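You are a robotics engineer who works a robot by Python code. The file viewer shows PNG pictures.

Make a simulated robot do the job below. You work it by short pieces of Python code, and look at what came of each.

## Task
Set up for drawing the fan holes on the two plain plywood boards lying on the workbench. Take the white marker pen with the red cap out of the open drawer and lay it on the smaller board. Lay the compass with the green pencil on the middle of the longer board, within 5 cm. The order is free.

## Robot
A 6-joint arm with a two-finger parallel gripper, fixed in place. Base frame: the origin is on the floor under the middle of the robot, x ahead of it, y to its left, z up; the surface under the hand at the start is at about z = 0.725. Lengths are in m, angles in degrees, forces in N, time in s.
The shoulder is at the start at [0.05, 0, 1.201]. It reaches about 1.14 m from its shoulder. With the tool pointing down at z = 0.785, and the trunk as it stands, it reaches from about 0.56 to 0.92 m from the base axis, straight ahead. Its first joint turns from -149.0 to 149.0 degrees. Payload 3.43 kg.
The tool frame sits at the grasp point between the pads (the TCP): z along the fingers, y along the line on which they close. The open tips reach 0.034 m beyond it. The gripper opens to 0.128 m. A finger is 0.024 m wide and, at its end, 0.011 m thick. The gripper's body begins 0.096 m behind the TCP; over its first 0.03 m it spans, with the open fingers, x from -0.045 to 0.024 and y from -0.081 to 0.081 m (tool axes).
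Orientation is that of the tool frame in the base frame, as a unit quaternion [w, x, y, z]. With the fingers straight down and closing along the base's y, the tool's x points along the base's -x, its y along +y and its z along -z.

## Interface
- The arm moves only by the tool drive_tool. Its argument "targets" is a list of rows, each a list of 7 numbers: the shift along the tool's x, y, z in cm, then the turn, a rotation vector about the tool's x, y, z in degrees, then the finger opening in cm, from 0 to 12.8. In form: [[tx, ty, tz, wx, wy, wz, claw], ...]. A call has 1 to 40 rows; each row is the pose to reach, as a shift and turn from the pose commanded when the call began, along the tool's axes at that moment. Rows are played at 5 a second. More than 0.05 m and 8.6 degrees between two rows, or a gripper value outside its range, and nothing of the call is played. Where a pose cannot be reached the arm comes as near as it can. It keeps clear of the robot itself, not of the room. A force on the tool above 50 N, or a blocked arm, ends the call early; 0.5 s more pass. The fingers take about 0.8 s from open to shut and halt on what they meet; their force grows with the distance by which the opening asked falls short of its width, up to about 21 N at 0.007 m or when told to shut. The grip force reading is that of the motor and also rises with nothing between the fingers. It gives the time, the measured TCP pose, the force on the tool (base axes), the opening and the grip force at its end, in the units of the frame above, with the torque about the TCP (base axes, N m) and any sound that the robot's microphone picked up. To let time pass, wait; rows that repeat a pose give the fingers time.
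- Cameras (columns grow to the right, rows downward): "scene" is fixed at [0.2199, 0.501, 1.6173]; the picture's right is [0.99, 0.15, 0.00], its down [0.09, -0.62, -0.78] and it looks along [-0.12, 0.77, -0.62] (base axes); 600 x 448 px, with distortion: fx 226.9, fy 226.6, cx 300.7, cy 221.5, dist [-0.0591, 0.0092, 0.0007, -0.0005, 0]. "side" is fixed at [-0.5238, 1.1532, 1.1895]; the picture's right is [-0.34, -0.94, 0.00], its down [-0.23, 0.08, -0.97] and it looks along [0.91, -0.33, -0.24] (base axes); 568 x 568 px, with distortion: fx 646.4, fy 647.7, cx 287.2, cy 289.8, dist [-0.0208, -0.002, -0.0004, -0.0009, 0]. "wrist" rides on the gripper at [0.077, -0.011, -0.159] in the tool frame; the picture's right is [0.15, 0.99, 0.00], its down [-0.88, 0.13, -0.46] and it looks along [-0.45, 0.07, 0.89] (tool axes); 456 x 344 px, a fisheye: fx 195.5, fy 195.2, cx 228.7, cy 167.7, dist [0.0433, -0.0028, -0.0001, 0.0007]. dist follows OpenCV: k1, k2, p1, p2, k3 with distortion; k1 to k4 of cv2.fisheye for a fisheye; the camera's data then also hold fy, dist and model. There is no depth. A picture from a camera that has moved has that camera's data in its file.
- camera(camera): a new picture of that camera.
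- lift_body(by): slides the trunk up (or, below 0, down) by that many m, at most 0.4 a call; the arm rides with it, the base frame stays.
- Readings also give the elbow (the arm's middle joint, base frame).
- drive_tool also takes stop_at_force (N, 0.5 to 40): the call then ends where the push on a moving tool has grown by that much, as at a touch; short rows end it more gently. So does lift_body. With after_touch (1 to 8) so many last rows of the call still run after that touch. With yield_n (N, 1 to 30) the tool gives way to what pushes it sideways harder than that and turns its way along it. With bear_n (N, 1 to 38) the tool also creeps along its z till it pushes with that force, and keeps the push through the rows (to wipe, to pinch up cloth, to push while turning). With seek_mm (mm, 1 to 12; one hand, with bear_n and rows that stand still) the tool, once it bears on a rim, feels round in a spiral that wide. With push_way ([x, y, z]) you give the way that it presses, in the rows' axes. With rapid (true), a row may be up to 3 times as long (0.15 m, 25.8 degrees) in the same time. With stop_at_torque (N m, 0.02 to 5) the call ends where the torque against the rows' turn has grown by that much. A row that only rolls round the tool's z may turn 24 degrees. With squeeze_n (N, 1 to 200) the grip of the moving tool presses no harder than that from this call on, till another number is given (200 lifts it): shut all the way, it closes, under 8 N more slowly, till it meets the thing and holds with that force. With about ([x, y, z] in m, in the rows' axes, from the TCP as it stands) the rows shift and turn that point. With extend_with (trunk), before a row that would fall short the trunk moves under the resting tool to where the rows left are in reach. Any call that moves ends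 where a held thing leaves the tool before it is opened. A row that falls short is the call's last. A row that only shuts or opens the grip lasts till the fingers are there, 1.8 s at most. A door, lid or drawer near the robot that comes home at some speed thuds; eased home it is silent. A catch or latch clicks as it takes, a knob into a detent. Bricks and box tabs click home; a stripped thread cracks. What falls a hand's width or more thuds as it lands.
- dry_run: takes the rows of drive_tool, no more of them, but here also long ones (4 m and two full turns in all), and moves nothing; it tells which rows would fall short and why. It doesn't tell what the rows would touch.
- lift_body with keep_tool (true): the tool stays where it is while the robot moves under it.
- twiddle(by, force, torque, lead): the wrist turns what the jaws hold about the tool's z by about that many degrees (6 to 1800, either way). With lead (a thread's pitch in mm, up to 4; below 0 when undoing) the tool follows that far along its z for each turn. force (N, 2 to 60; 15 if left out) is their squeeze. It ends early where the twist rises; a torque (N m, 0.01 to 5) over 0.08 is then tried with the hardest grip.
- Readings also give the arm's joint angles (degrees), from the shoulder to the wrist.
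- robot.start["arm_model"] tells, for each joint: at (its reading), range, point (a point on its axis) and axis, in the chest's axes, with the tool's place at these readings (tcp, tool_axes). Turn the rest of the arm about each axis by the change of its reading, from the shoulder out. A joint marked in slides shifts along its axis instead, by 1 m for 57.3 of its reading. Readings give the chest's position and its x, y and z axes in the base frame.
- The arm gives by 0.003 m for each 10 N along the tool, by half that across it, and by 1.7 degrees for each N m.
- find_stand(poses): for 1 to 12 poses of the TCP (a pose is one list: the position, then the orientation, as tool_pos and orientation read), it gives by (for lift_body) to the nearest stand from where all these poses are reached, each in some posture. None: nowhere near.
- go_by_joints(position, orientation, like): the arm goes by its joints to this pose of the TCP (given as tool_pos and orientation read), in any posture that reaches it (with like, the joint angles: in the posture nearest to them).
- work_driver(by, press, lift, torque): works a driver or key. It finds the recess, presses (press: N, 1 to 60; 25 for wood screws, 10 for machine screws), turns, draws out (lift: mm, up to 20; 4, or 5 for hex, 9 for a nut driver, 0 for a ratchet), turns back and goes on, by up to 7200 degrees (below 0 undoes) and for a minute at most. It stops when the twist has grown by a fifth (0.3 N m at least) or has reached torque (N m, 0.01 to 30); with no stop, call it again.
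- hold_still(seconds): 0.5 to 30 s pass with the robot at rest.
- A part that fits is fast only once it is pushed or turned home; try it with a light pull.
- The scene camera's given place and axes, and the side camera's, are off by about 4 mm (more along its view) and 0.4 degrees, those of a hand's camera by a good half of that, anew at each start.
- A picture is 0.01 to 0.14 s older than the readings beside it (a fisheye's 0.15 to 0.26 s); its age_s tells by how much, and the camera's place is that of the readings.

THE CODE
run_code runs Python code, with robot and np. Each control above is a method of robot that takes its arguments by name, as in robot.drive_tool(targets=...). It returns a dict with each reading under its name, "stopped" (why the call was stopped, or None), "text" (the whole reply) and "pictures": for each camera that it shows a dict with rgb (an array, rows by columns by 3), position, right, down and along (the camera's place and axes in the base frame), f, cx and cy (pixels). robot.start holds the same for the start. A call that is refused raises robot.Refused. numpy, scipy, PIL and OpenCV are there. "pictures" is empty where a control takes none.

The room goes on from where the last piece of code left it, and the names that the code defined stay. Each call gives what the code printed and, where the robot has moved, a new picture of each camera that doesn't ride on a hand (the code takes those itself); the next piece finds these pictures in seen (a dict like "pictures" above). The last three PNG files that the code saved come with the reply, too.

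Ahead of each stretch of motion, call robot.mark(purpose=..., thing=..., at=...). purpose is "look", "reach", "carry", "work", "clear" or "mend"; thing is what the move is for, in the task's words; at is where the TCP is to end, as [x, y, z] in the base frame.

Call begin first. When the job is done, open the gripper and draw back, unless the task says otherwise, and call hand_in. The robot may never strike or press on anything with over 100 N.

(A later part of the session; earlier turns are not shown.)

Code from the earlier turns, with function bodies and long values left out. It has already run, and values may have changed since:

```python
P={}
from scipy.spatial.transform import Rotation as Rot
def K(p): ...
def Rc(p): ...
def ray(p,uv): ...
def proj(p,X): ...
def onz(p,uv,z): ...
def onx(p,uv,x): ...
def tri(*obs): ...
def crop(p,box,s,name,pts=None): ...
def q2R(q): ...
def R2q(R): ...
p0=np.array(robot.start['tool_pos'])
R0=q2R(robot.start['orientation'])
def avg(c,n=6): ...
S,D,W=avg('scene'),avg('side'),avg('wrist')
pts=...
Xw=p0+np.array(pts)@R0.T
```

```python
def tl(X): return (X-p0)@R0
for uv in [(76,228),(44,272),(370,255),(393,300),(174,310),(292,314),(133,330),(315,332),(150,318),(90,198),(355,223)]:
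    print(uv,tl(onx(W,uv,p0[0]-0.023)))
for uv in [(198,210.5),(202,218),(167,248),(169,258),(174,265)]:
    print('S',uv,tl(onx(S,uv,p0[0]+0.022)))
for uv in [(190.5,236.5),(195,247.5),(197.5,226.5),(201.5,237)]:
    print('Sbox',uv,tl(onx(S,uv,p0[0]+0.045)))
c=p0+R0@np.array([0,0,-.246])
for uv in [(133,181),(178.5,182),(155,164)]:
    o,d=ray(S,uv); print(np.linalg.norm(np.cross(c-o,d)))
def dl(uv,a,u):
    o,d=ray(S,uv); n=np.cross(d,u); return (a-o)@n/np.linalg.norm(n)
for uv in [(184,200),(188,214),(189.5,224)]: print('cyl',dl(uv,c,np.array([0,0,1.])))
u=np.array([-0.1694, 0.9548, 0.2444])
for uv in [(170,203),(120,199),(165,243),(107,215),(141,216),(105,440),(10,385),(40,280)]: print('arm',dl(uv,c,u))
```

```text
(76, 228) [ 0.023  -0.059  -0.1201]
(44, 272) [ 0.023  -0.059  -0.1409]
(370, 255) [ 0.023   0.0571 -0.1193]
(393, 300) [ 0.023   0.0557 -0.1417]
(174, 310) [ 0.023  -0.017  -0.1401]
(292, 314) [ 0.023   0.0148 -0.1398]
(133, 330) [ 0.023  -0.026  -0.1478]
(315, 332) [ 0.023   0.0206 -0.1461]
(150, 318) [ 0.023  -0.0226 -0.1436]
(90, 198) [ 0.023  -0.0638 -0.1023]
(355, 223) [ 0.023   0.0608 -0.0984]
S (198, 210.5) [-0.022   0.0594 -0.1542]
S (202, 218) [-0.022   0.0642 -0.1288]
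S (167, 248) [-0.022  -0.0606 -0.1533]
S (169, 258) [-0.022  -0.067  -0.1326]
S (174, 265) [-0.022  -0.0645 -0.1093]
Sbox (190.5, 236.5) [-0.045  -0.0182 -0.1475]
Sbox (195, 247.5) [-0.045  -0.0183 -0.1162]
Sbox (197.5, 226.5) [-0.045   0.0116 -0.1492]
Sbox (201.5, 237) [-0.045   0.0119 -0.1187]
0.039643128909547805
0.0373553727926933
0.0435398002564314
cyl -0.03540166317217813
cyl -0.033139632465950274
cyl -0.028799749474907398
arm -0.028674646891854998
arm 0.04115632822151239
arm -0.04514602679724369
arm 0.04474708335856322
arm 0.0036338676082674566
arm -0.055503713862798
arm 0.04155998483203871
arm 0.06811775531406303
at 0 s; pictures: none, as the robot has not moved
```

```python
from scipy.optimize import least_squares
AM=robot.start['arm_model']; CH=np.array(robot.start['chest position'])
def fk(q,ch=None):
    ch=CH if ch is None else ch
    R=np.eye(3);t=np.zeros(3)
    for i in range(7):
        a=np.array(AM['axis'][i]);dq=q[i]-AM['at'][i]
        if i==2: continue
        a=a/np.linalg.norm(a)
        if AM['slides'][i]: t=t+R@a*dq/57.3
        else:
            r=Rot.from_rotvec(a*np.radians(dq)).as_matrix();pt=np.array(AM['point'][i]); t=t+R@(pt-r@pt);R=R@r
    return ch+t+R@np.array(AM['tcp']),R@np.array(AM['tool_axes']).T
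def ik(p,R,q0=None,ch=None):
    q0=np.array(AM['at'] if q0 is None else q0,float)
    def f(q):
        a,b=fk(q,ch); return np.r_[(a-p)*5,Rot.from_matrix(b@R.T).as_rotvec(),q[2]]
    return least_squares(f,q0).x
def ori(psi,e,up=True,roll=0):
    ps,e=np.radians([psi,e]); z=np.array([np.cos(e)*np.cos(ps),np.cos(e)*np.sin(ps),-np.sin(e)])
    x=np.array([np.sin(e)*np.cos(ps),np.sin(e)*np.sin(ps),np.cos(e)])*(1 if up else -1)
    return np.c_[x,np.cross(z,x),z]@Rot.from_euler('z',roll,degrees=True).as_matrix()
def boxp(a,b,s=.008):
    g=[np.linspace(a[i],b[i],max(2,int(abs(b[i]-a[i])/s)+1)) for i in range(3)]
    return np.array(np.meshgrid(*g)).reshape(3,-1).T
th=np.linspace(0,2*np.pi,24,endpoint=False)
def hand(w):
    return dict(f=np.r_[boxp([-.012,w/2,-.11],[.012,w/2+.017,0]),boxp([-.012,-w/2,-.11],[.012,-w/2-.017,0])],
      body=boxp([-.024,-.065,-.096],[.024,.065,-.153]),box=boxp([-.045,-.018,-.115],[-.02,.018,-.15]),
      cyl=np.array([[.036*np.cos(t),.036*np.sin(t),z] for t in th for z in np.linspace(-.15,-.246,12)]),
      ball=np.array([[.044*np.cos(t)*np.cos(u),.044*np.sin(t)*np.cos(u),-.246+.044*np.sin(u)] for t in th for u in np.linspace(-1.5,1.5,11)]),
      cam=np.r_[boxp([.06,-.032,-.19],[.102,.01,-.15]),boxp([.02,-.026,-.17],[.07,.021,-.15])])
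ZF=.727
OB=dict(top=([.083,.35,.866],[.8,2.5,.903]),floor=([-.25,.4,.7],[.3,1.08,ZF+.006]),front=([-.25,.4,.7],[-.205,1.09,.87]),s1=([-.25,.42,.7],[.3,.445,.85]),s2=([-.25,1.048,.7],[.3,1.07,.85]),back=([.265,.4,.7],[.29,1.07,.85]),tape=([-.075,.49,.7],[-.015,.58,.8]))
def dbox(X,b):
    lo,hi=np.array(b[0]),np.array(b[1]); d=np.maximum(lo-X,X-hi)
    return (np.linalg.norm(np.maximum(d,0),axis=1)+np.minimum(d.max(1),0)).min()
def clear(p,R,w,shz=1.2014):
    parts={k:p+v@R.T for k,v in hand(w).items()}
    wr=p-.246*R[:,2]; sh=np.array([.05,0,shz]);u=(sh-wr)/np.linalg.norm(sh-wr);a=np.cross(u,[0,0,1]);a/=np.linalg.norm(a);b=np.cross(u,a)
    parts['arm']=np.r_[wr+boxp([.1,-.042,-.042],[.5,.042,.042],.021)@np.array([u,a,b]),np.array([wr+s*u+.04*(np.cos(t)*a+np.sin(t)*b) for s in np.linspace(0,.1,8) for t in th])]
    return sorted([(round(float(dbox(X,b)),3),k,o) for k,X in parts.items() for o,b in OB.items() if not(k=='f' and o=='floor')])
def tcp_for_corner(c,R):
    s=-1 if R[2,0]>0 else 1
    return np.array(c)-R@np.array([s*.012,0,.034])
for up in (True,False):
  for psi in (30,40,-30):
    for e in (15,20,25,30,35,40):
        R=ori(psi,e,up);p=tcp_for_corner([.215,.79,ZF+.002],R)
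        print(up,psi,e,clear(p,R,.12)[:3],ik(p,R,[-90,60,0,10,90,-60,0]).round(0))
for e in (38,35,33,30):
    R=ori(72,e);p=tcp_for_corner([.163,1.107,.905],R);print(e,ik(p,R).round(1))
```

```text
True 30 15 [(-0.009, 'cam', 'top'), (0.003, 'box', 'floor'), (0.011, 'arm', 'tape')] [-96.  59.   0.  14. 271. -62. -63.]
True 30 20 [(-0.016, 'cam', 'top'), (0.016, 'box', 'floor'), (0.028, 'cyl', 'top')] [-95.  61.   0.  14. 277. -59. -68.]
True 30 25 [(-0.018, 'cam', 'top'), (0.01, 'cyl', 'top'), (0.025, 'body', 'top')] [-94.  63.  -0.  13. 283. -57. -73.]
True 30 30 [(-0.018, 'cam', 'top'), (-0.004, 'cyl', 'top'), (0.012, 'body', 'top')] [-93.  64.  -0.  13. 290. -55. -78.]
True 30 35 [(-0.017, 'cam', 'top'), (-0.017, 'cyl', 'top'), (0.0, 'body', 'top')] [-92.  66.  -0.  13. 117.  54.  96.]
True 30 40 [(-0.018, 'cam', 'top'), (-0.018, 'cyl', 'top'), (-0.011, 'body', 'top')] [-91.  68.   0.  13. 124.  54.  90.]
True 40 15 [(-0.016, 'cam', 'top'), (0.003, 'box', 'floor'), (0.004, 'arm', 'tape')] [-94.  58.  -0.  12. 264. -51. -61.]
True 40 20 [(-0.017, 'cam', 'top'), (0.014, 'arm', 'top'), (0.016, 'box', 'floor')] [-93.  60.  -0.  12. 271. -49. -67.]
True 40 25 [(-0.018, 'cam', 'top'), (0.002, 'cyl', 'top'), (0.01, 'arm', 'top')] [-92.  61.   0.  11. 278. -46. -73.]
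True 40 30 [(-0.018, 'cam', 'top'), (-0.011, 'cyl', 'top'), (0.004, 'arm', 'top')] [-91.  63.  -0.  11. 287. -45. -81.]
True 40 35 [(-0.018, 'cyl', 'top'), (-0.017, 'cam', 'top'), (-0.004, 'ball', 'top')] [-90.  65.   0.  11. 295. -44. -89.]
True 40 40 [(-0.018, 'cam', 'top'), (-0.018, 'cyl', 'top'), (-0.011, 'body', 'top')] [-89.  67.   0.  11. 124.  45.  83.]
True -30 15 [(-0.016, 'cam', 'top'), (0.003, 'box', 'floor'), (0.018, 'body', 'floor')] [ -94.   67.   -0.   28.  -61. -114.  -56.]
True -30 20 [(-0.017, 'cam', 'top'), (0.016, 'box', 'floor'), (0.028, 'cyl', 'top')] [ -94.   68.    0.   27.  -57. -111.  -56.]
True -30 25 [(-0.018, 'cam', 'top'), (0.01, 'cyl', 'top'), (0.025, 'body', 'top')] [ -93.   69.    0.   26.  -53. -108.  -56.]
True -30 30 [(-0.018, 'cam', 'top'), (-0.004, 'cyl', 'top'), (0.012, 'body', 'top')] [ -92.   70.   -0.   25.  -49. -106.  -56.]
True -30 35 [(-0.017, 'cam', 'top'), (-0.017, 'cyl', 'top'), (0.0, 'body', 'top')] [ -92.   71.   -0.   25.  -46. -103.  -56.]
True -30 40 [(-0.018, 'cam', 'top'), (-0.018, 'cyl', 'top'), (-0.011, 'body', 'top')] [ -91.   72.    0.   24.  -42. -100.  -56.]
False 30 15 [(-0.016, 'cam', 'floor'), (0.011, 'arm', 'tape'), (0.018, 'body', 'floor')] [-96.  59.   0.  14.  91.  62. -63.]
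False 30 20 [(-0.016, 'cam', 'floor'), (0.021, 'box', 'top'), (0.028, 'cyl', 'top')] [-95.  61.  -0.  14.  97.  59. -68.]
False 30 25 [(-0.008, 'cam', 'floor'), (0.008, 'box', 'top'), (0.01, 'cyl', 'top')] [-94.  63.  -0.  13. 103.  57. -73.]
False 30 30 [(-0.004, 'box', 'top'), (-0.004, 'cyl', 'top'), (0.01, 'cam', 'floor')] [-93.  64.  -0.  13. 110.  56. -78.]
False 30 35 [(-0.017, 'cyl', 'top'), (-0.015, 'box', 'top'), (0.0, 'body', 'top')] [-92.  66.   0.  13. -63. -54.  96.]
False 30 40 [(-0.018, 'box', 'top'), (-0.018, 'cyl', 'top'), (-0.011, 'body', 'top')] [-91.  68.  -0.  13. -56. -54.  90.]
False 40 15 [(-0.016, 'cam', 'floor'), (0.004, 'arm', 'tape'), (0.004, 'ball', 'tape')] [-94.  58.  -0.  12.  84.  52. -61.]
False 40 20 [(-0.016, 'cam', 'floor'), (0.014, 'arm', 'top'), (0.019, 'f', 'back')] [-93.  60.   0.  12.  91.  49. -67.]
False 40 25 [(-0.008, 'cam', 'floor'), (0.002, 'cyl', 'top'), (0.008, 'box', 'top')] [-92.  61.  -0.  11.  98.  46. -73.]
False 40 30 [(-0.011, 'cyl', 'top'), (-0.004, 'box', 'top'), (0.004, 'arm', 'top')] [-91.  63.   0.  11. 107.  45. -81.]
False 40 35 [(-0.018, 'cyl', 'top'), (-0.015, 'box', 'top'), (-0.004, 'ball', 'top')] [-90.  65.   0.  11. 115.  44. -89.]
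False 40 40 [(-0.018, 'box', 'top'), (-0.018, 'cyl', 'top'), (-0.011, 'body', 'top')] [-89.  67.  -0.  11. -56. -45.  83.]
False -30 15 [(-0.016, 'cam', 'floor'), (0.018, 'body', 'floor'), (0.02, 'cyl', 'floor')] [-94.  67.  -0.  28. 119. 114. -56.]
False -30 20 [(-0.016, 'cam', 'floor'), (0.021, 'box', 'top'), (0.028, 'cyl', 'top')] [-94.  68.  -0.  27. 123. 111. -56.]
False -30 25 [(-0.008, 'cam', 'floor'), (0.008, 'box', 'top'), (0.01, 'cyl', 'top')] [-93.  69.  -0.  26. 127. 108. -56.]
False -30 30 [(-0.004, 'box', 'top'), (-0.004, 'cyl', 'top'), (0.01, 'cam', 'floor')] [-92.  70.  -0.  25. 131. 106. -56.]
False -30 35 [(-0.017, 'cyl', 'top'), (-0.015, 'box', 'top'), (0.0, 'body', 'top')] [-92.  71.  -0.  25. 134. 103. -56.]
False -30 40 [(-0.018, 'box', 'top'), (-0.018, 'cyl', 'top'), (-0.011, 'body', 'top')] [-91.  72.  -0.  24. 138. 100. -56.]
38 [-87.   82.8   0.   22.5 -21.6 -33.6 207.6]
35 [-87.1  82.    0.   22.  -25.1 -30.3 210.8]
33 [-87.2  81.4   0.   21.8 -27.8 -28.2 213.4]
30 [-87.4  80.6   0.   21.4 -32.8 -25.1 218.1]
at 0 s; pictures: none, as the robot has not moved
```

```python
from scipy.interpolate import CubicSpline, PchipInterpolator
from scipy.ndimage import gaussian_filter1d
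ST=dict(p=p0.copy(),R=R0.copy(),w=.128,q=np.array(robot.start['joint angles']),ch=CH.copy())
def plan(wps,v=.04,wv=7.5,blend=1.2,ramp=2.5):
    """wps: (p,R,w[,speed factor]); polyline with rounded corners and eased ends"""
    pts=[(ST['p'],ST['R'],ST['w'])]+list(wps); Ps=[];Qs=[];Ws=[];N=20
    for a,b in zip(pts[:-1],pts[1:]):
        f=b[3] if len(b)>3 else 1
        rv=Rot.from_matrix(a[1].T@b[1]).as_rotvec()
        T=max(np.linalg.norm(np.array(b[0])-a[0])/v,np.degrees(np.linalg.norm(rv))/wv,abs(b[2]-a[2])/.03,.05)/f
        for s in np.linspace(0,1,max(2,int(np.ceil(T*N))),endpoint=False):
            Ps.append(np.array(a[0])*(1-s)+np.array(b[0])*s);Ws.append(a[2]*(1-s)+b[2]*s)
            Qs.append(Rot.from_matrix(a[1]@Rot.from_rotvec(rv*s).as_matrix()).as_quat())
    Ps.append(np.array(b[0]));Ws.append(b[2]);Qs.append(Rot.from_matrix(b[1]).as_quat())
    for i in range(1,len(Qs)):
        if Qs[i]@Qs[i-1]<0: Qs[i]=-Qs[i]
    A=np.c_[Ps,Qs,Ws];n=len(A)
    if len(wps)>1 and blend>0:
        B=np.r_[2*A[0]-A[:0:-1],A,2*A[-1]-A[-2::-1]];A=gaussian_filter1d(B,blend*N/2,axis=0)[n-1:2*n-1]
    T=(n-1)/N; m=int(np.ceil(T+ramp)); t=np.linspace(0,m,m*50+1)
    vel=np.minimum(1,np.minimum(t,m-t)/ramp); s=np.r_[0,np.cumsum((vel[1:]+vel[:-1])/2)];s=s/s[-1]*(n-1);s=s[50::50]
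    out=np.array([np.interp(s,np.arange(n),A[:,j]) for j in range(8)]).T
    return [(o[:3],Rot.from_quat(o[3:7]).as_matrix(),float(np.clip(o[7],0,.128))) for o in out]
def rows(path):
    return [[*map(float,(p-ST['p'])@ST['R']*100),*map(float,np.degrees(Rot.from_matrix(ST['R'].T@R).as_rotvec())),round(w*100,3)] for p,R,w in path]
def run(path,**kw):
    r=robot.drive_tool(targets=rows(path),**kw); print(r['text'])
    ST['mp']=np.array(r['tool_pos']);ST['mR']=q2R(r['orientation']);ST['q']=np.array(r['joint angles']);ST['ch']=np.array(r['chest position']);ST['mw']=r['gripper_width']
    if r['stopped']: ST.update(p=ST['mp'].copy(),R=ST['mR'].copy(),w=path[-1][2])
    else: ST.update(p=np.array(path[-1][0]),R=path[-1][1],w=path[-1][2])
    print('err',ST['mp']-path[-1][0],np.degrees(Rot.from_matrix(ST['mR']@path[-1][1].T).as_rotvec()))
    return r
def check(path):
    q=ST['q']
    for p,R,w in path:
        q=ik(p,R,q,ST['ch']);print(p.round(3),round(w,3),q.round(1),clear(p,R,w,ST['ch'][2])[:2])
    print(robot.dry_run(targets=rows(path))['text'])
Rg=ori(72,34,False);pg=tcp_for_corner([.161,1.100,.905],Rg)
path=plan([(pg+[-.003,-.008,.035],Rg,.04)]);check(path)
crop(S,(290,245,340,290),18,'a.png')
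```

```text
[-0.091  0.821  1.161] 0.127 [-100.   103.9   -0.    19.2   -0.9 -103.3   98.7] [(0.303, 'f', 'top'), (0.308, 'f', 'front')]
[-0.079  0.833  1.151] 0.122 [ -99.8  103.2   -0.    19.3   -3.4 -101.2   94.8] [(0.285, 'f', 'top'), (0.303, 'f', 'front')]
[-0.06   0.852  1.137] 0.116 [-99.4 102.    0.   19.4  -7.2 -97.5  88.9] [(0.258, 'f', 'top'), (0.297, 'f', 'front')]
[-0.041  0.873  1.121] 0.109 [-98.9 100.7  -0.   19.4 -10.8 -93.1  83.1] [(0.232, 'f', 'top'), (0.29, 'f', 'front')]
[-0.021  0.893  1.105] 0.102 [-98.3  99.2  -0.   19.4 -14.  -88.1  77.5] [(0.208, 'f', 'top'), (0.278, 'f', 's2')]
[-0.001  0.914  1.09 ] 0.095 [-97.6  97.7  -0.   19.3 -16.9 -82.8  72.2] [(0.185, 'f', 'top'), (0.259, 'f', 's2')]
[0.018 0.934 1.074] 0.088 [-96.8  96.1   0.   19.3 -19.4 -77.1  67.1] [(0.162, 'f', 'top'), (0.239, 'f', 's2')]
[0.038 0.954 1.059] 0.08 [-95.8  94.4   0.   19.2 -21.6 -71.   62.1] [(0.142, 'f', 'top'), (0.219, 'f', 's2')]
[0.058 0.975 1.043] 0.073 [-94.7  92.7  -0.   19.2 -23.5 -64.5  57.3] [(0.125, 'f', 'top'), (0.196, 'body', 'top')]
[0.078 0.995 1.027] 0.066 [-93.5  90.9   0.   19.3 -25.  -57.9  52.4] [(0.11, 'f', 'top'), (0.173, 'body', 'top')]
[0.097 1.016 1.012] 0.059 [-92.   89.    0.   19.5 -26.  -50.9  47.3] [(0.095, 'f', 'top'), (0.15, 'cam', 'top')]
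[0.117 1.036 0.996] 0.052 [-90.5  87.1  -0.   19.8 -26.5 -43.9  42. ] [(0.081, 'f', 'top'), (0.114, 'cam', 'top')]
[0.136 1.055 0.981] 0.046 [-88.9  85.3  -0.   20.3 -26.3 -37.   36.3] [(0.067, 'f', 'top'), (0.087, 'cam', 'top')]
[0.147 1.067 0.972] 0.041 [-87.8  84.2   0.   20.7 -25.6 -32.7  32.2] [(0.059, 'f', 'top'), (0.071, 'cam', 'top')]
[0.151 1.072 0.969] 0.04 [-87.5  83.8   0.   20.8 -25.2 -31.3  30.7] [(0.056, 'f', 'top'), (0.065, 'cam', 'top')]
every row is in reach
at 0 s; pictures: scene, side, a.png
```

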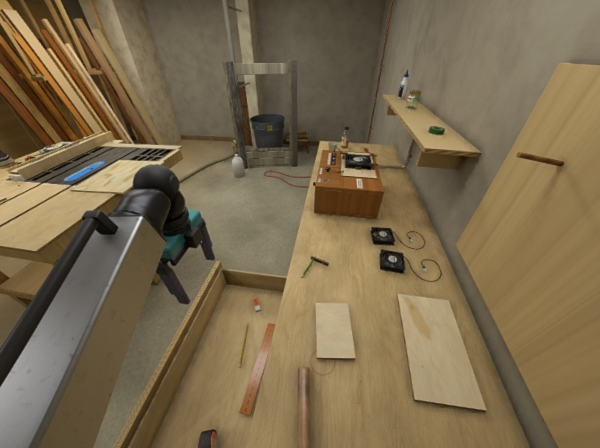

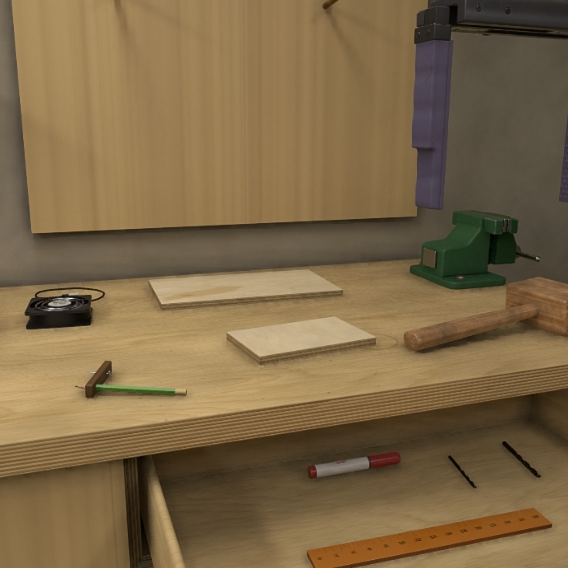

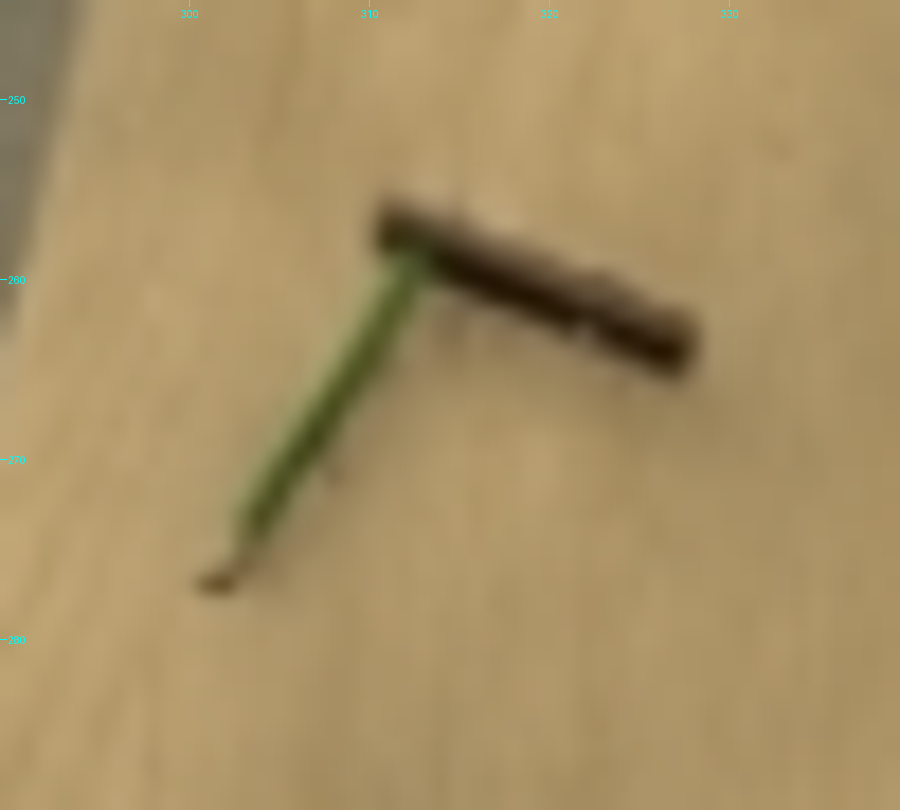

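```python
a=tri((S,(312.6,259)),(D,(95.5,386)))[0];b=tri((S,(303,274.3)),(D,(174.5,391)))[0]
psi=np.degrees(np.arctan2(*(a-b)[1::-1]));print(a,b,psi)
assert 66<psi<76
Rg=ori(psi,34,False);u=(a-b)/np.linalg.norm(a-b);c=a-u*.023;c[2]=.905
pg=tcp_for_corner(c,Rg)
robot.mark(purpose='reach',thing='compass with the green pencil',at=pg.tolist())
r=run(plan([(pg+[-.003,-.008,.03],Rg,.04)]))
S1,D1,W1=avg('scene'),avg('side'),avg('wrist');T1=(ST['mp'].copy(),ST['mR'].copy(),ST['mw'])
def tips(T): return T[0]+np.array([[x,y*T[2]/2,.034] for x in(-.012,.012) for y in(-1,1)])@T[1].T
crop(D1,(60,180,400,430),4,'a.png',proj(D1,np.r_[tips(T1),[W1['position']]]))
crop(W1,(130,70,330,240),5,'b.png',proj(W1,np.r_[tips(T1),[a,b]]))
crop(S1,(230,200,350,320),8,'c.png',proj(S1,tips(T1)))
```

```text
[0.1742 1.1294 0.9155] [0.1452 1.0486 0.9104] 70.25638479227165
t: 3.5
tool_pos: [0.1564, 1.0782, 0.9641]
orientation: [0.385, -0.508, 0.723, 0.267]
wrist_force: [0.0, -0.2, -1.6]
wrist_torque: [0.01, 0.0, -0.01]
gripper_width: 0.041
gripper_force: 0.0
joint angles: [-87.6, 83.5, 0.0, 21.4, -28.2, -32.1, 34.3]
elbow: [0.0815, 0.7898, 1.1131]
joints allow a turn about the tool's z of: [140.0, -200.0]
trunk travel left (down, up): [-0.676, 0.034]
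chest position: [-0.0008, 0.0006, 1.2014]
chest axes: [[1.0, 0.0, 0.0003], [0.0, 1.0, 0.0], [-0.0003, 0.0, 1.0]]
err [ 0.0002 -0.0014  0.0001] [-0.2238 -0.2284 -0.225 ]
at 4 s; pictures: scene, side, a.png, b.png, c.png
```

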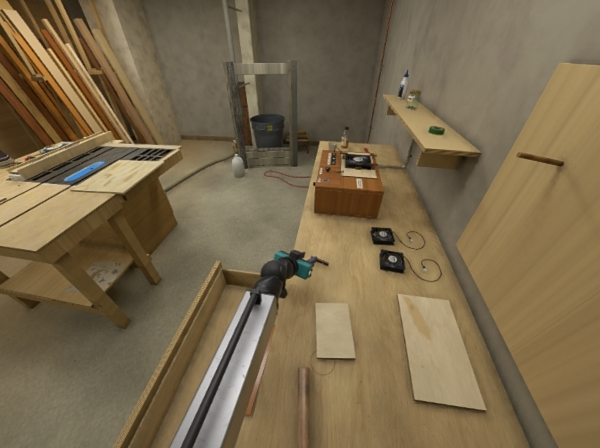

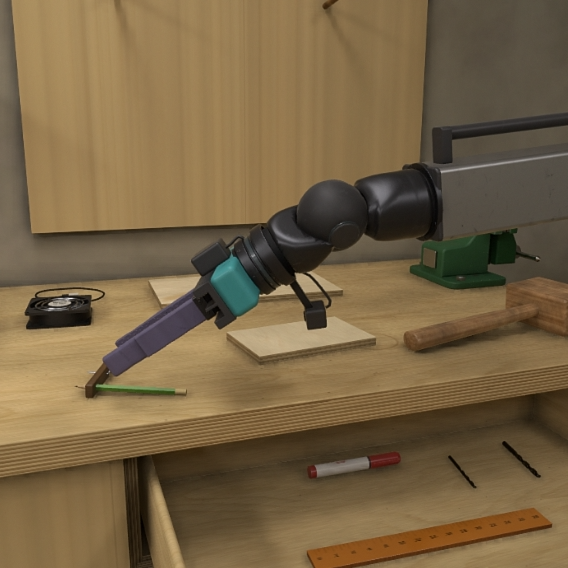

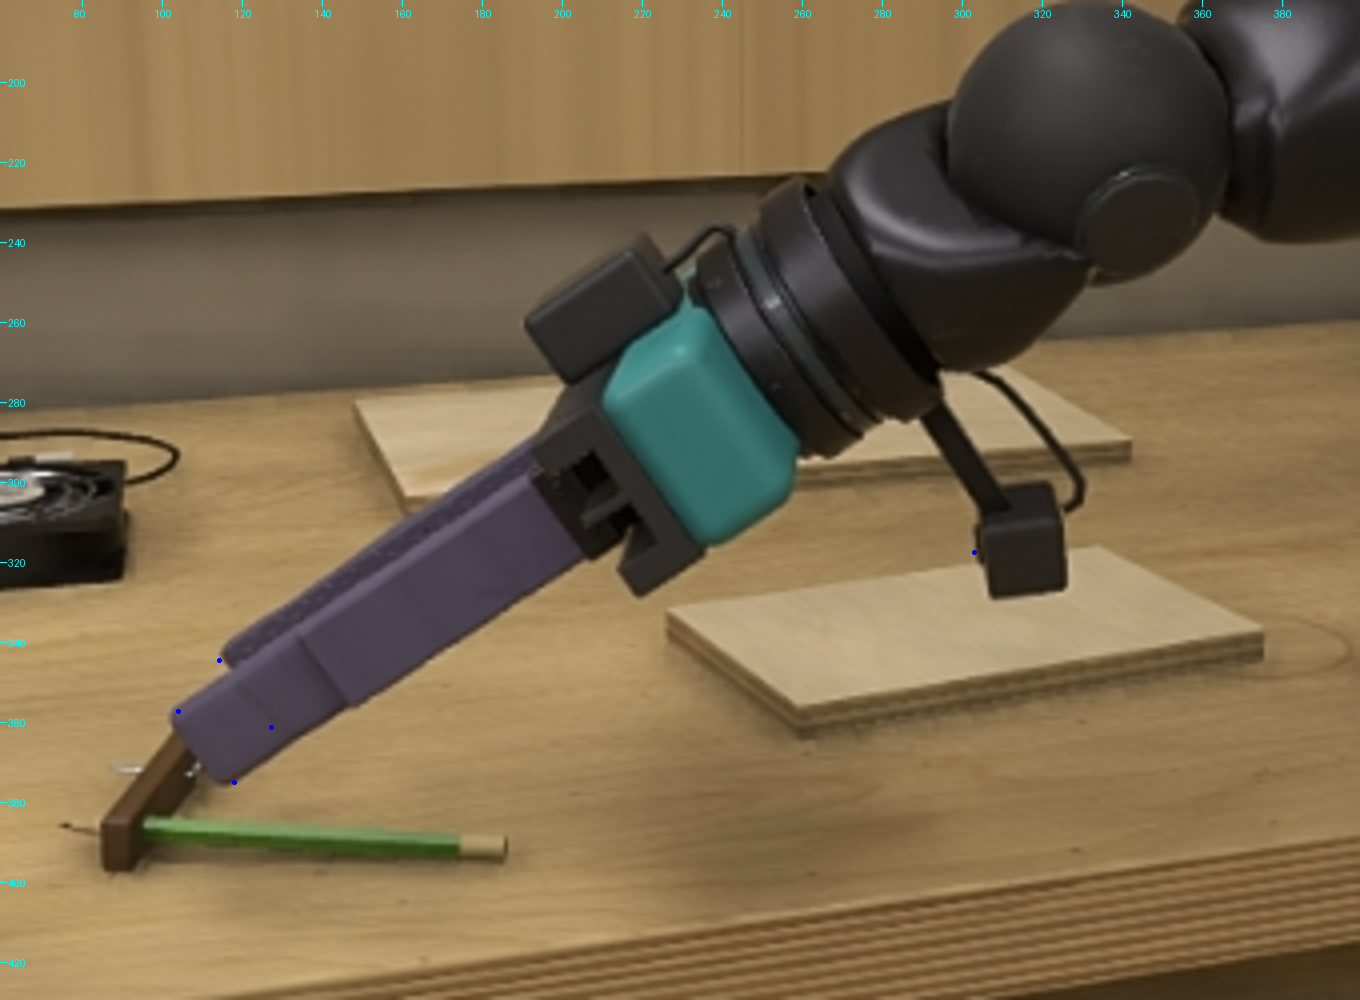

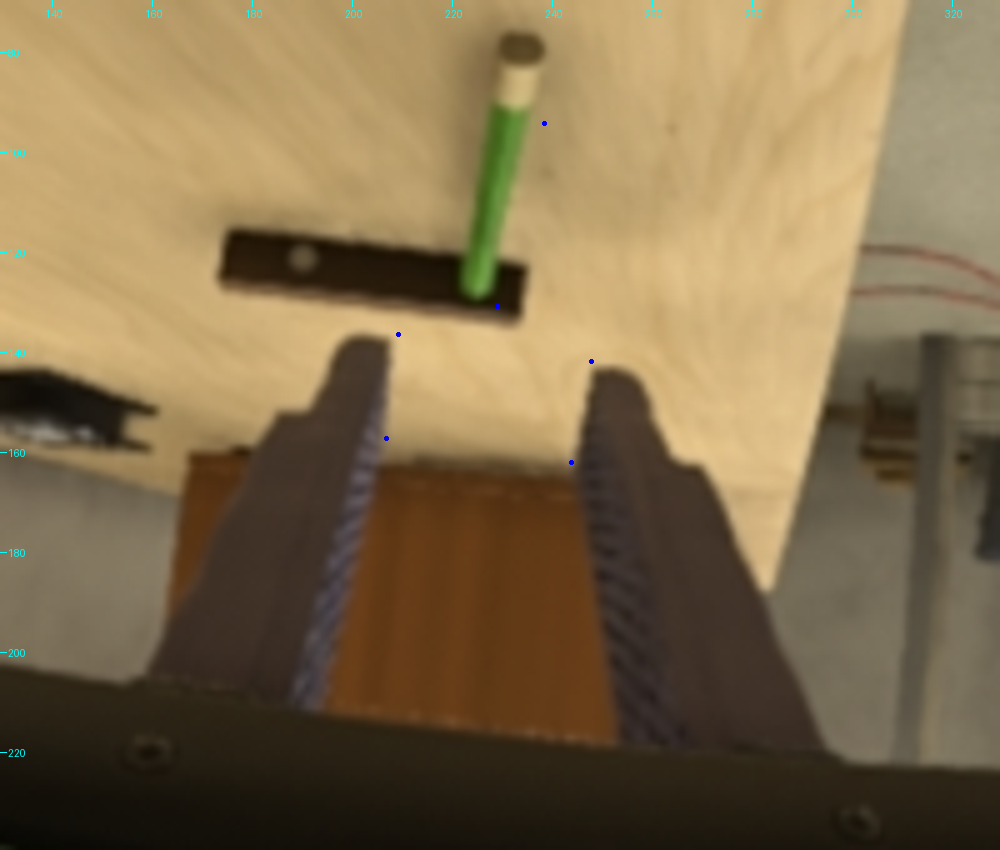

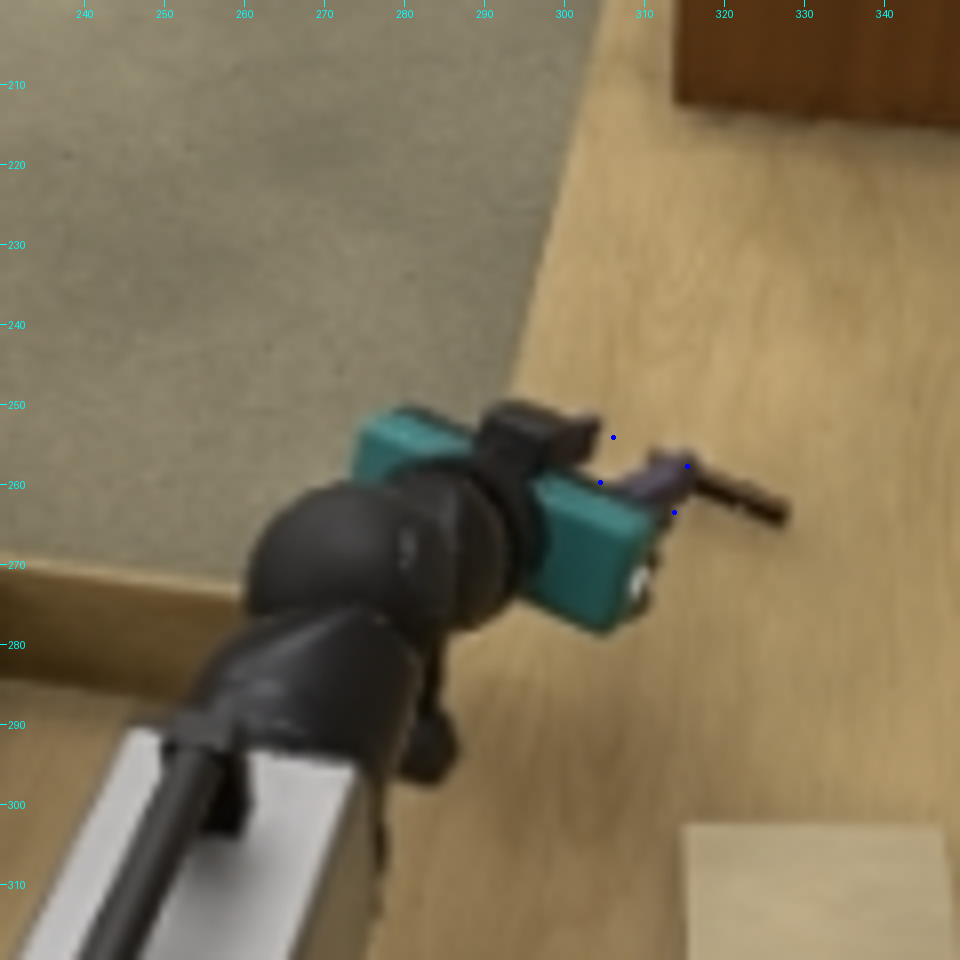

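```python
T0=(p0,R0,.1278)
def tw(T,x): return T[0]+T[1]@np.array(x)
def adj(p,d):
    q=dict(p);R=Rc(p);q['position']=np.array(p['position'])+R@d[:3];R=R@Rot.from_rotvec(d[3:]).as_matrix();q['right'],q['down'],q['along']=R.T;return q
def kind(p): return 2 if p['model']=='fisheye' else (1 if p['f']>400 else 0)
known=[(D,(415,205.3),tw(T0,[-.012,.075,.034]),1.5),(D,(442.2,209),tw(T0,[.012,.0639,.034]),1.5),(D,(558.5,200.5),tw(T0,[-.012,-.0639,.034]),1.5),
(D1,(101.5,358.5),tw(T1,[-.012,.0315,.034]),1),(D1,(115,376.5),tw(T1,[.012,.0315,.034]),1),
(S1,(314.5,256.3),tw(T1,[-.012,-.026,.034]),1),(S1,(304.7,251.7),tw(T1,[-.012,.0205,.034]),.8),
(S,(206.3,259.2),tw(T0,[.012,.0639,.034]),.7),(S,(213.2,259.8),tw(T0,[-.012,.0639,.034]),.7),(S,(179.3,302.5),tw(T0,[.012,-.075,.034]),.7),(S,(187.7,303.9),tw(T0,[-.012,-.075,.034]),.7),
(W1,(207.8,136.8),tw(T1,[.012,-.0205,.034]),.7),(W1,(248,142.6),tw(T1,[.012,.0205,.034]),.7)]
free={}
for i,(a_,b_) in enumerate([((315,302.5),(259,356.5)),((347.3,302.7),(226.3,332)),((355,357.3),(334,316.5)),((316.3,357),(375.5,337.5))]): free['s%d'%i]=[(S,a_),(D,b_)]
for i,(a_,b_) in enumerate([((397.7,294.1),(161,304.5)),((448.7,299.8),(148,280)),((485.3,409.8),(308.3,268.8)),((413.7,399.3),(342.3,289.3))]): free['l%d'%i]=[(S,a_),(D,b_)]
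free['r0']=[(S,(274.7,323.5)),(D,(306.5,550)),(W,(251.5,151.7))]
free['r1']=[(S,(249.5,414.5)),(D,(533,507.5))]
free['r2']=[(S,(238.7,412)),(D,(551.3,523)),(W,(163,126.3))]
free['r3']=[(S,(268,322.5)),(W,(253.2,141.5))]
free['dr']=[(D,(475,487)),(W,(172.5,156.5))]
free['pa']=[(S,(312.6,258.7)),(D,(96.3,386)),(W1,(225,125.7))]
free['pb']=[(S,(303,274.3)),(D,(174.5,391)),(W1,(232,88))]
free['pe']=[(S,(301.5,276.7)),(D,(185.8,391.5)),(W1,(233.8,79.3)),(W,(290.7,208))]
free['b0']=[(D,(92,397)),(W1,(235,122.5))]
free['b1']=[(D,(91.5,385.3)),(W1,(233.3,132.8))]
free['b2']=[(D,(110.7,360.5)),(W1,(173.3,125.5))]
edge=[(S,(295,240)),(S,(286,277)),(S,(275,324)),(D,(0,444.5)),(D,(150,424)),(D,(290,404.5)),(D,(460,380.5)),(W,(66,160)),(W,(200,180)),(W,(270,189)),(W,(370,197)),(W1,(310.8,71)),(W1,(301.5,119)),(W1,(285,184))]
names=list(free)
def solve():
    names=list(free)
    def res(x):
        d=x[:18].reshape(3,6);ex,ez,zs,zl,zr,sl=x[18:24];X=dict(zip(names,x[24:].reshape(-1,3)));o=[]
        for k,s in enumerate((1,1,.55)): o+=list(d[k]/(s*np.array([.003,.003,.006,.005,.005,.005])))
        for p,uv,Y,s in known: o+=list((proj(adj(p,d[kind(p)]),Y)[0]-uv)/s)
        for n in names:
            for p,uv in free[n]: o+=list((proj(adj(p,d[kind(p)]),X[n])[0]-uv)/.6)
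            if n[0] in 'slr': o.append((X[n][2]-dict(s=zs,l=zl,r=zr)[n[0]])/.0003)
        for p,uv in edge:
            oo,dd=ray(adj(p,d[kind(p)]),uv);nn=np.cross(dd,[sl,1,0]);o.append((np.array([ex,.8,ez])-oo)@nn/np.linalg.norm(nn)/.0015)
        o+=[(X['b0'][2]-ez)/.001,sl/.01,(X['dr'][2]-zr+.002)/.002]
        return np.array(o)
    x0=np.r_[np.zeros(18),.083,.903,.915,.915,.735,0,np.concatenate([tri(*free[n])[0] for n in names])]
    s=least_squares(res,x0,loss='soft_l1',x_scale=.003);x=s.x
    print('cost',s.cost,len(s.fun),np.abs(s.fun).max());print(x[:18].reshape(3,6),x[18:24])
    X=dict(zip(names,x[24:].reshape(-1,3)))
    for n in names: print(n,X[n])
    return x[:18].reshape(3,6),X
CAL,X=solve()
def cal(p): return adj(p,CAL[kind(p)])
print(tips(T1))
```

```text
cost 21.47273324310496 161 2.5205424023500695
[[ 0.0013  0.0036  0.0007 -0.0065  0.0013 -0.0045]
 [-0.0001  0.0007  0.0016 -0.0011 -0.0012 -0.006 ]
 [ 0.0005 -0.0009 -0.0017 -0.001   0.0026  0.0008]] [ 0.0885  0.8991  0.9107  0.9103  0.73   -0.0052]
s0 [0.2092 0.9288 0.9107]
s1 [0.3191 0.9429 0.9107]
s2 [0.3414 0.769  0.9107]
s3 [0.2312 0.7549 0.9106]
l0 [0.4989 1.0057 0.9103]
l1 [0.6774 1.0026 0.9103]
l2 [0.6686 0.6833 0.9104]
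l3 [0.4915 0.6869 0.9104]
r0 [0.0624 0.9193 0.73  ]
r1 [0.0474 0.6204 0.7299]
r2 [0.0129 0.6217 0.7299]
r3 [0.0264 0.9182 0.73  ]
dr [0.1167 0.6573 0.727 ]
pa [0.1786 1.1271 0.9091]
pb [0.1496 1.0456 0.9044]
pe [0.1452 1.0337 0.9038]
b0 [0.168  1.133  0.9014]
b1 [0.1682 1.1326 0.9154]
b2 [0.2391 1.1063 0.9162]
[[0.1876 1.104  0.9551]
 [0.1491 1.118  0.9549]
 [0.1831 1.0913 0.9352]
 [0.1446 1.1053 0.935 ]]
at 4 s; pictures: none, as the robot has not moved
```

```python
a,b=X['pa'],X['pe'];u=(a-b)/np.linalg.norm(a-b);psi=np.degrees(np.arctan2(u[1],u[0]));print(psi)
for e in (34,32,31,30):
    Rg=ori(psi,e,False);c=a-u*.022;c[2]=.9017;pg=tcp_for_corner(c,Rg);print(e,pg,ik(pg,Rg,ST['q']).round(2))
Rg=ori(psi,31,False);pg=tcp_for_corner(c,Rg)
path=plan([(pg,Rg,.034)],v=.01,ramp=2);check(path)
```

```text
70.3603639638733
34 [0.164  1.0862 0.9307] [-87.06  81.52  -0.    22.03 -28.66 -29.79  34.89]
32 [0.1636 1.0853 0.9299] [-87.16  80.97  -0.    21.79 -31.78 -27.75  37.81]
31 [0.1635 1.0848 0.9295] [-87.21  80.69  -0.    21.68 -33.51 -26.76  39.45]
30 [0.1633 1.0843 0.9291] [-87.26  80.4    0.    21.58 -35.37 -25.79  41.21]
[0.157 1.08  0.962] 0.04 [-87.5  83.4  -0.   21.4 -28.1 -31.6  34.3] [(0.049, 'f', 'top'), (0.058, 'cam', 'top')]
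[0.158 1.081 0.955] 0.038 [-87.5  82.8   0.   21.5 -29.1 -30.6  35.2] [(0.042, 'f', 'top'), (0.049, 'cam', 'top')]
[0.16  1.082 0.947] 0.037 [-87.4  82.1  -0.   21.5 -30.4 -29.3  36.5] [(0.034, 'f', 'top'), (0.038, 'cam', 'top')]
[0.162 1.083 0.938] 0.036 [-87.3  81.4   0.   21.6 -31.9 -28.   37.9] [(0.025, 'f', 'top'), (0.027, 'cam', 'top')]
[0.163 1.084 0.932] 0.034 [-87.2  80.9   0.   21.7 -33.1 -27.1  39. ] [(0.018, 'f', 'top'), (0.019, 'cam', 'top')]
[0.163 1.085 0.929] 0.034 [-87.2  80.7   0.   21.7 -33.5 -26.8  39.4] [(0.016, 'cam', 'top'), (0.016, 'f', 'top')]
every row is in reach
at 4 s; pictures: scene, side
```

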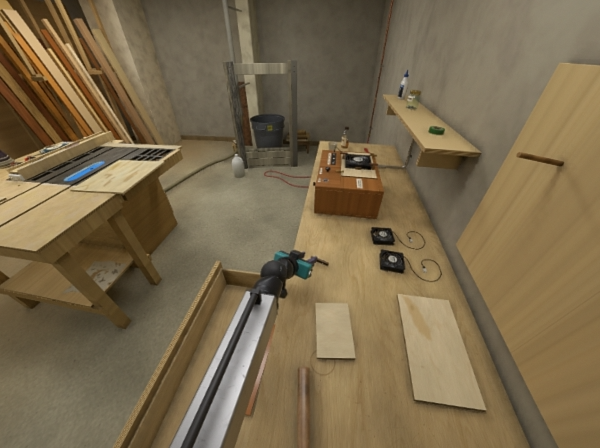

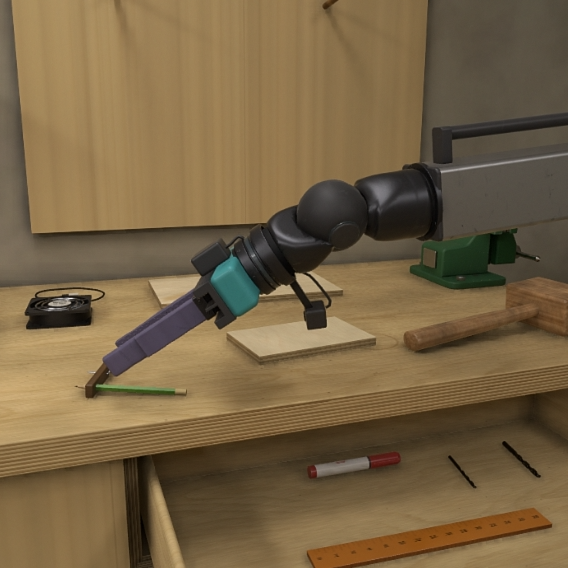

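```python
robot.mark(purpose='reach',thing='compass with the green pencil',at=pg.tolist())
r=run(path,stop_at_force=5)
def snap():
    return cal(avg('scene')),cal(avg('side')),cal(avg('wrist')),(ST['mp'].copy(),ST['mR'].copy(),ST['mw'])
S2,D2,W2,T2=snap();print(tips(T2))
crop(D2,(60,330,220,420),8,'a.png',proj(D2,tips(T2)))
crop(W2,(150,80,300,200),6,'b.png',proj(W2,np.r_[tips(T2),[a,b]]))
```

```text
t: 5.7
tool_pos: [0.163, 1.082, 0.9276]
orientation: [0.403, -0.501, 0.711, 0.285]
wrist_force: [-0.5, 0.8, -0.1]
wrist_torque: [0.02, -0.01, -0.03]
gripper_width: 0.0352
gripper_force: 0.0
joint angles: [-87.2, 80.6, 0.0, 21.6, -33.4, -26.5, 39.4]
elbow: [0.0866, 0.7837, 1.0715]
joints allow a turn about the tool's z of: [0.0, 0.0]
trunk travel left (down, up): [-0.676, 0.034]
chest position: [-0.0007, 0.0007, 1.2014]
chest axes: [[1.0, 0.0, 0.0002], [0.0, 1.0, -0.0001], [-0.0002, 0.0001, 1.0]]
err [-0.0005 -0.0028 -0.0019] [0.1684 0.029  0.0273]
[[0.1914 1.1094 0.9204]
 [0.1583 1.1212 0.9205]
 [0.1873 1.0978 0.8998]
 [0.1541 1.1096 0.8999]]
at 6 s; pictures: scene, side, a.png, b.png
```

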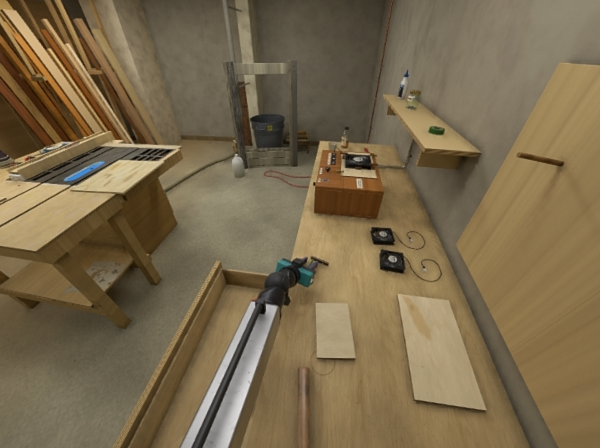

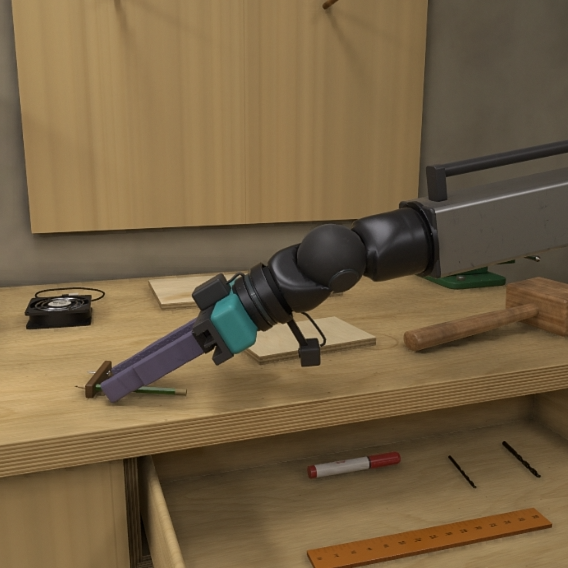

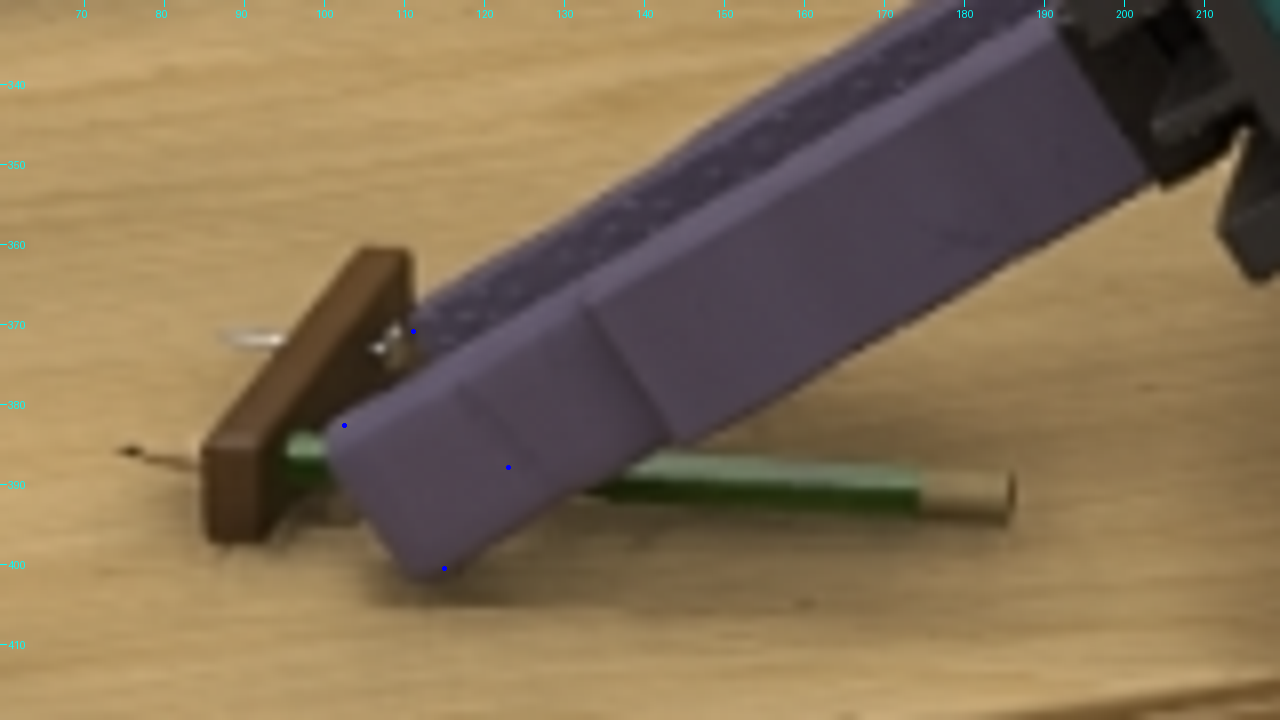

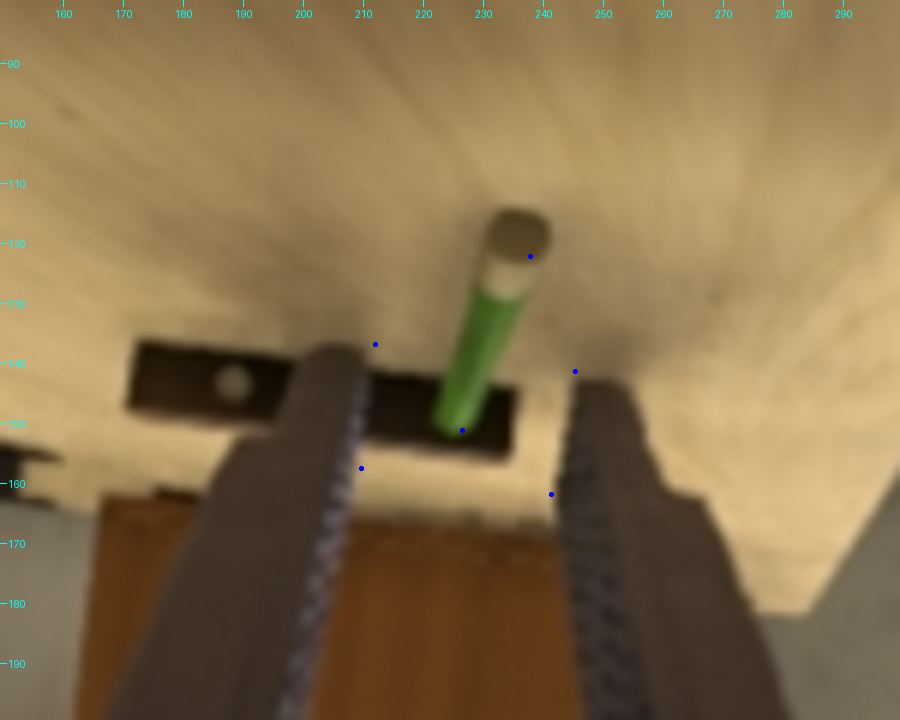

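```python
r=run([(ST['p'],ST['R'],0.)],squeeze_n=16)
S3,D3,W3,T3=snap()
crop(D3,(60,330,220,420),6,'a.png')
crop(W3,(150,80,300,200),6,'b.png')
LC=np.mean([X['l%d'%i] for i in range(4)],0);SC=np.mean([X['s%d'%i] for i in range(4)],0);print(LC,SC)
uh=np.array([np.cos(np.radians(psi)),np.sin(np.radians(psi)),0]);vh=np.array([uh[1],-uh[0],0])
cc=a-uh*.026+vh*.021;cc[2]=.8995   # compass middle, at bench level
for ps2 in (70,62,55):
    Rz=Rot.from_euler('z',ps2-psi,degrees=True).as_matrix();Rp=Rz@Rg;pp=LC+Rz@(T3[0]-cc);print(ps2,pp,ik(pp,Rp,ST['q']).round(1))
```

```text
t: 7.2
tool_pos: [0.1632, 1.0817, 0.9278]
orientation: [0.402, -0.502, 0.71, 0.285]
wrist_force: [0.1, 0.6, 0.5]
mean force: [0.03, -0.02, -0.04]
wrist_torque: [0.01, -0.04, 0.0]
gripper_width: 0.0065
gripper_force: 17.1
joint angles: [-87.2, 80.6, 0.0, 21.5, -33.5, -26.5, 39.4]
elbow: [0.0894, 0.7864, 1.0726]
joints allow a turn about the tool's z of: [0.0, 0.0]
trunk travel left (down, up): [-0.676, 0.034]
chest position: [-0.0006, 0.0007, 1.2014]
chest axes: [[1.0, 0.0, 0.0002], [0.0, 1.0, -0.0001], [-0.0002, 0.0001, 1.0]]
err [-0.0003 -0.0031 -0.0017] [0.0974 0.0319 0.1989]
[0.5841 0.8446 0.9103] [0.2752 0.8489 0.9107]
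70 [0.5576 0.8309 0.9386] [-55.4  79.9   0.   14.9  30.8 -24.9 -36. ]
62 [0.5559 0.8347 0.9386] [-57.8  79.9  -0.   14.7   9.8 -21.3 -11.3]
55 [0.5549 0.8382 0.9386] [-60.   79.9   0.   14.9 -11.7 -21.4  13.5]
at 7 s; pictures: scene, side, a.png, b.png
```

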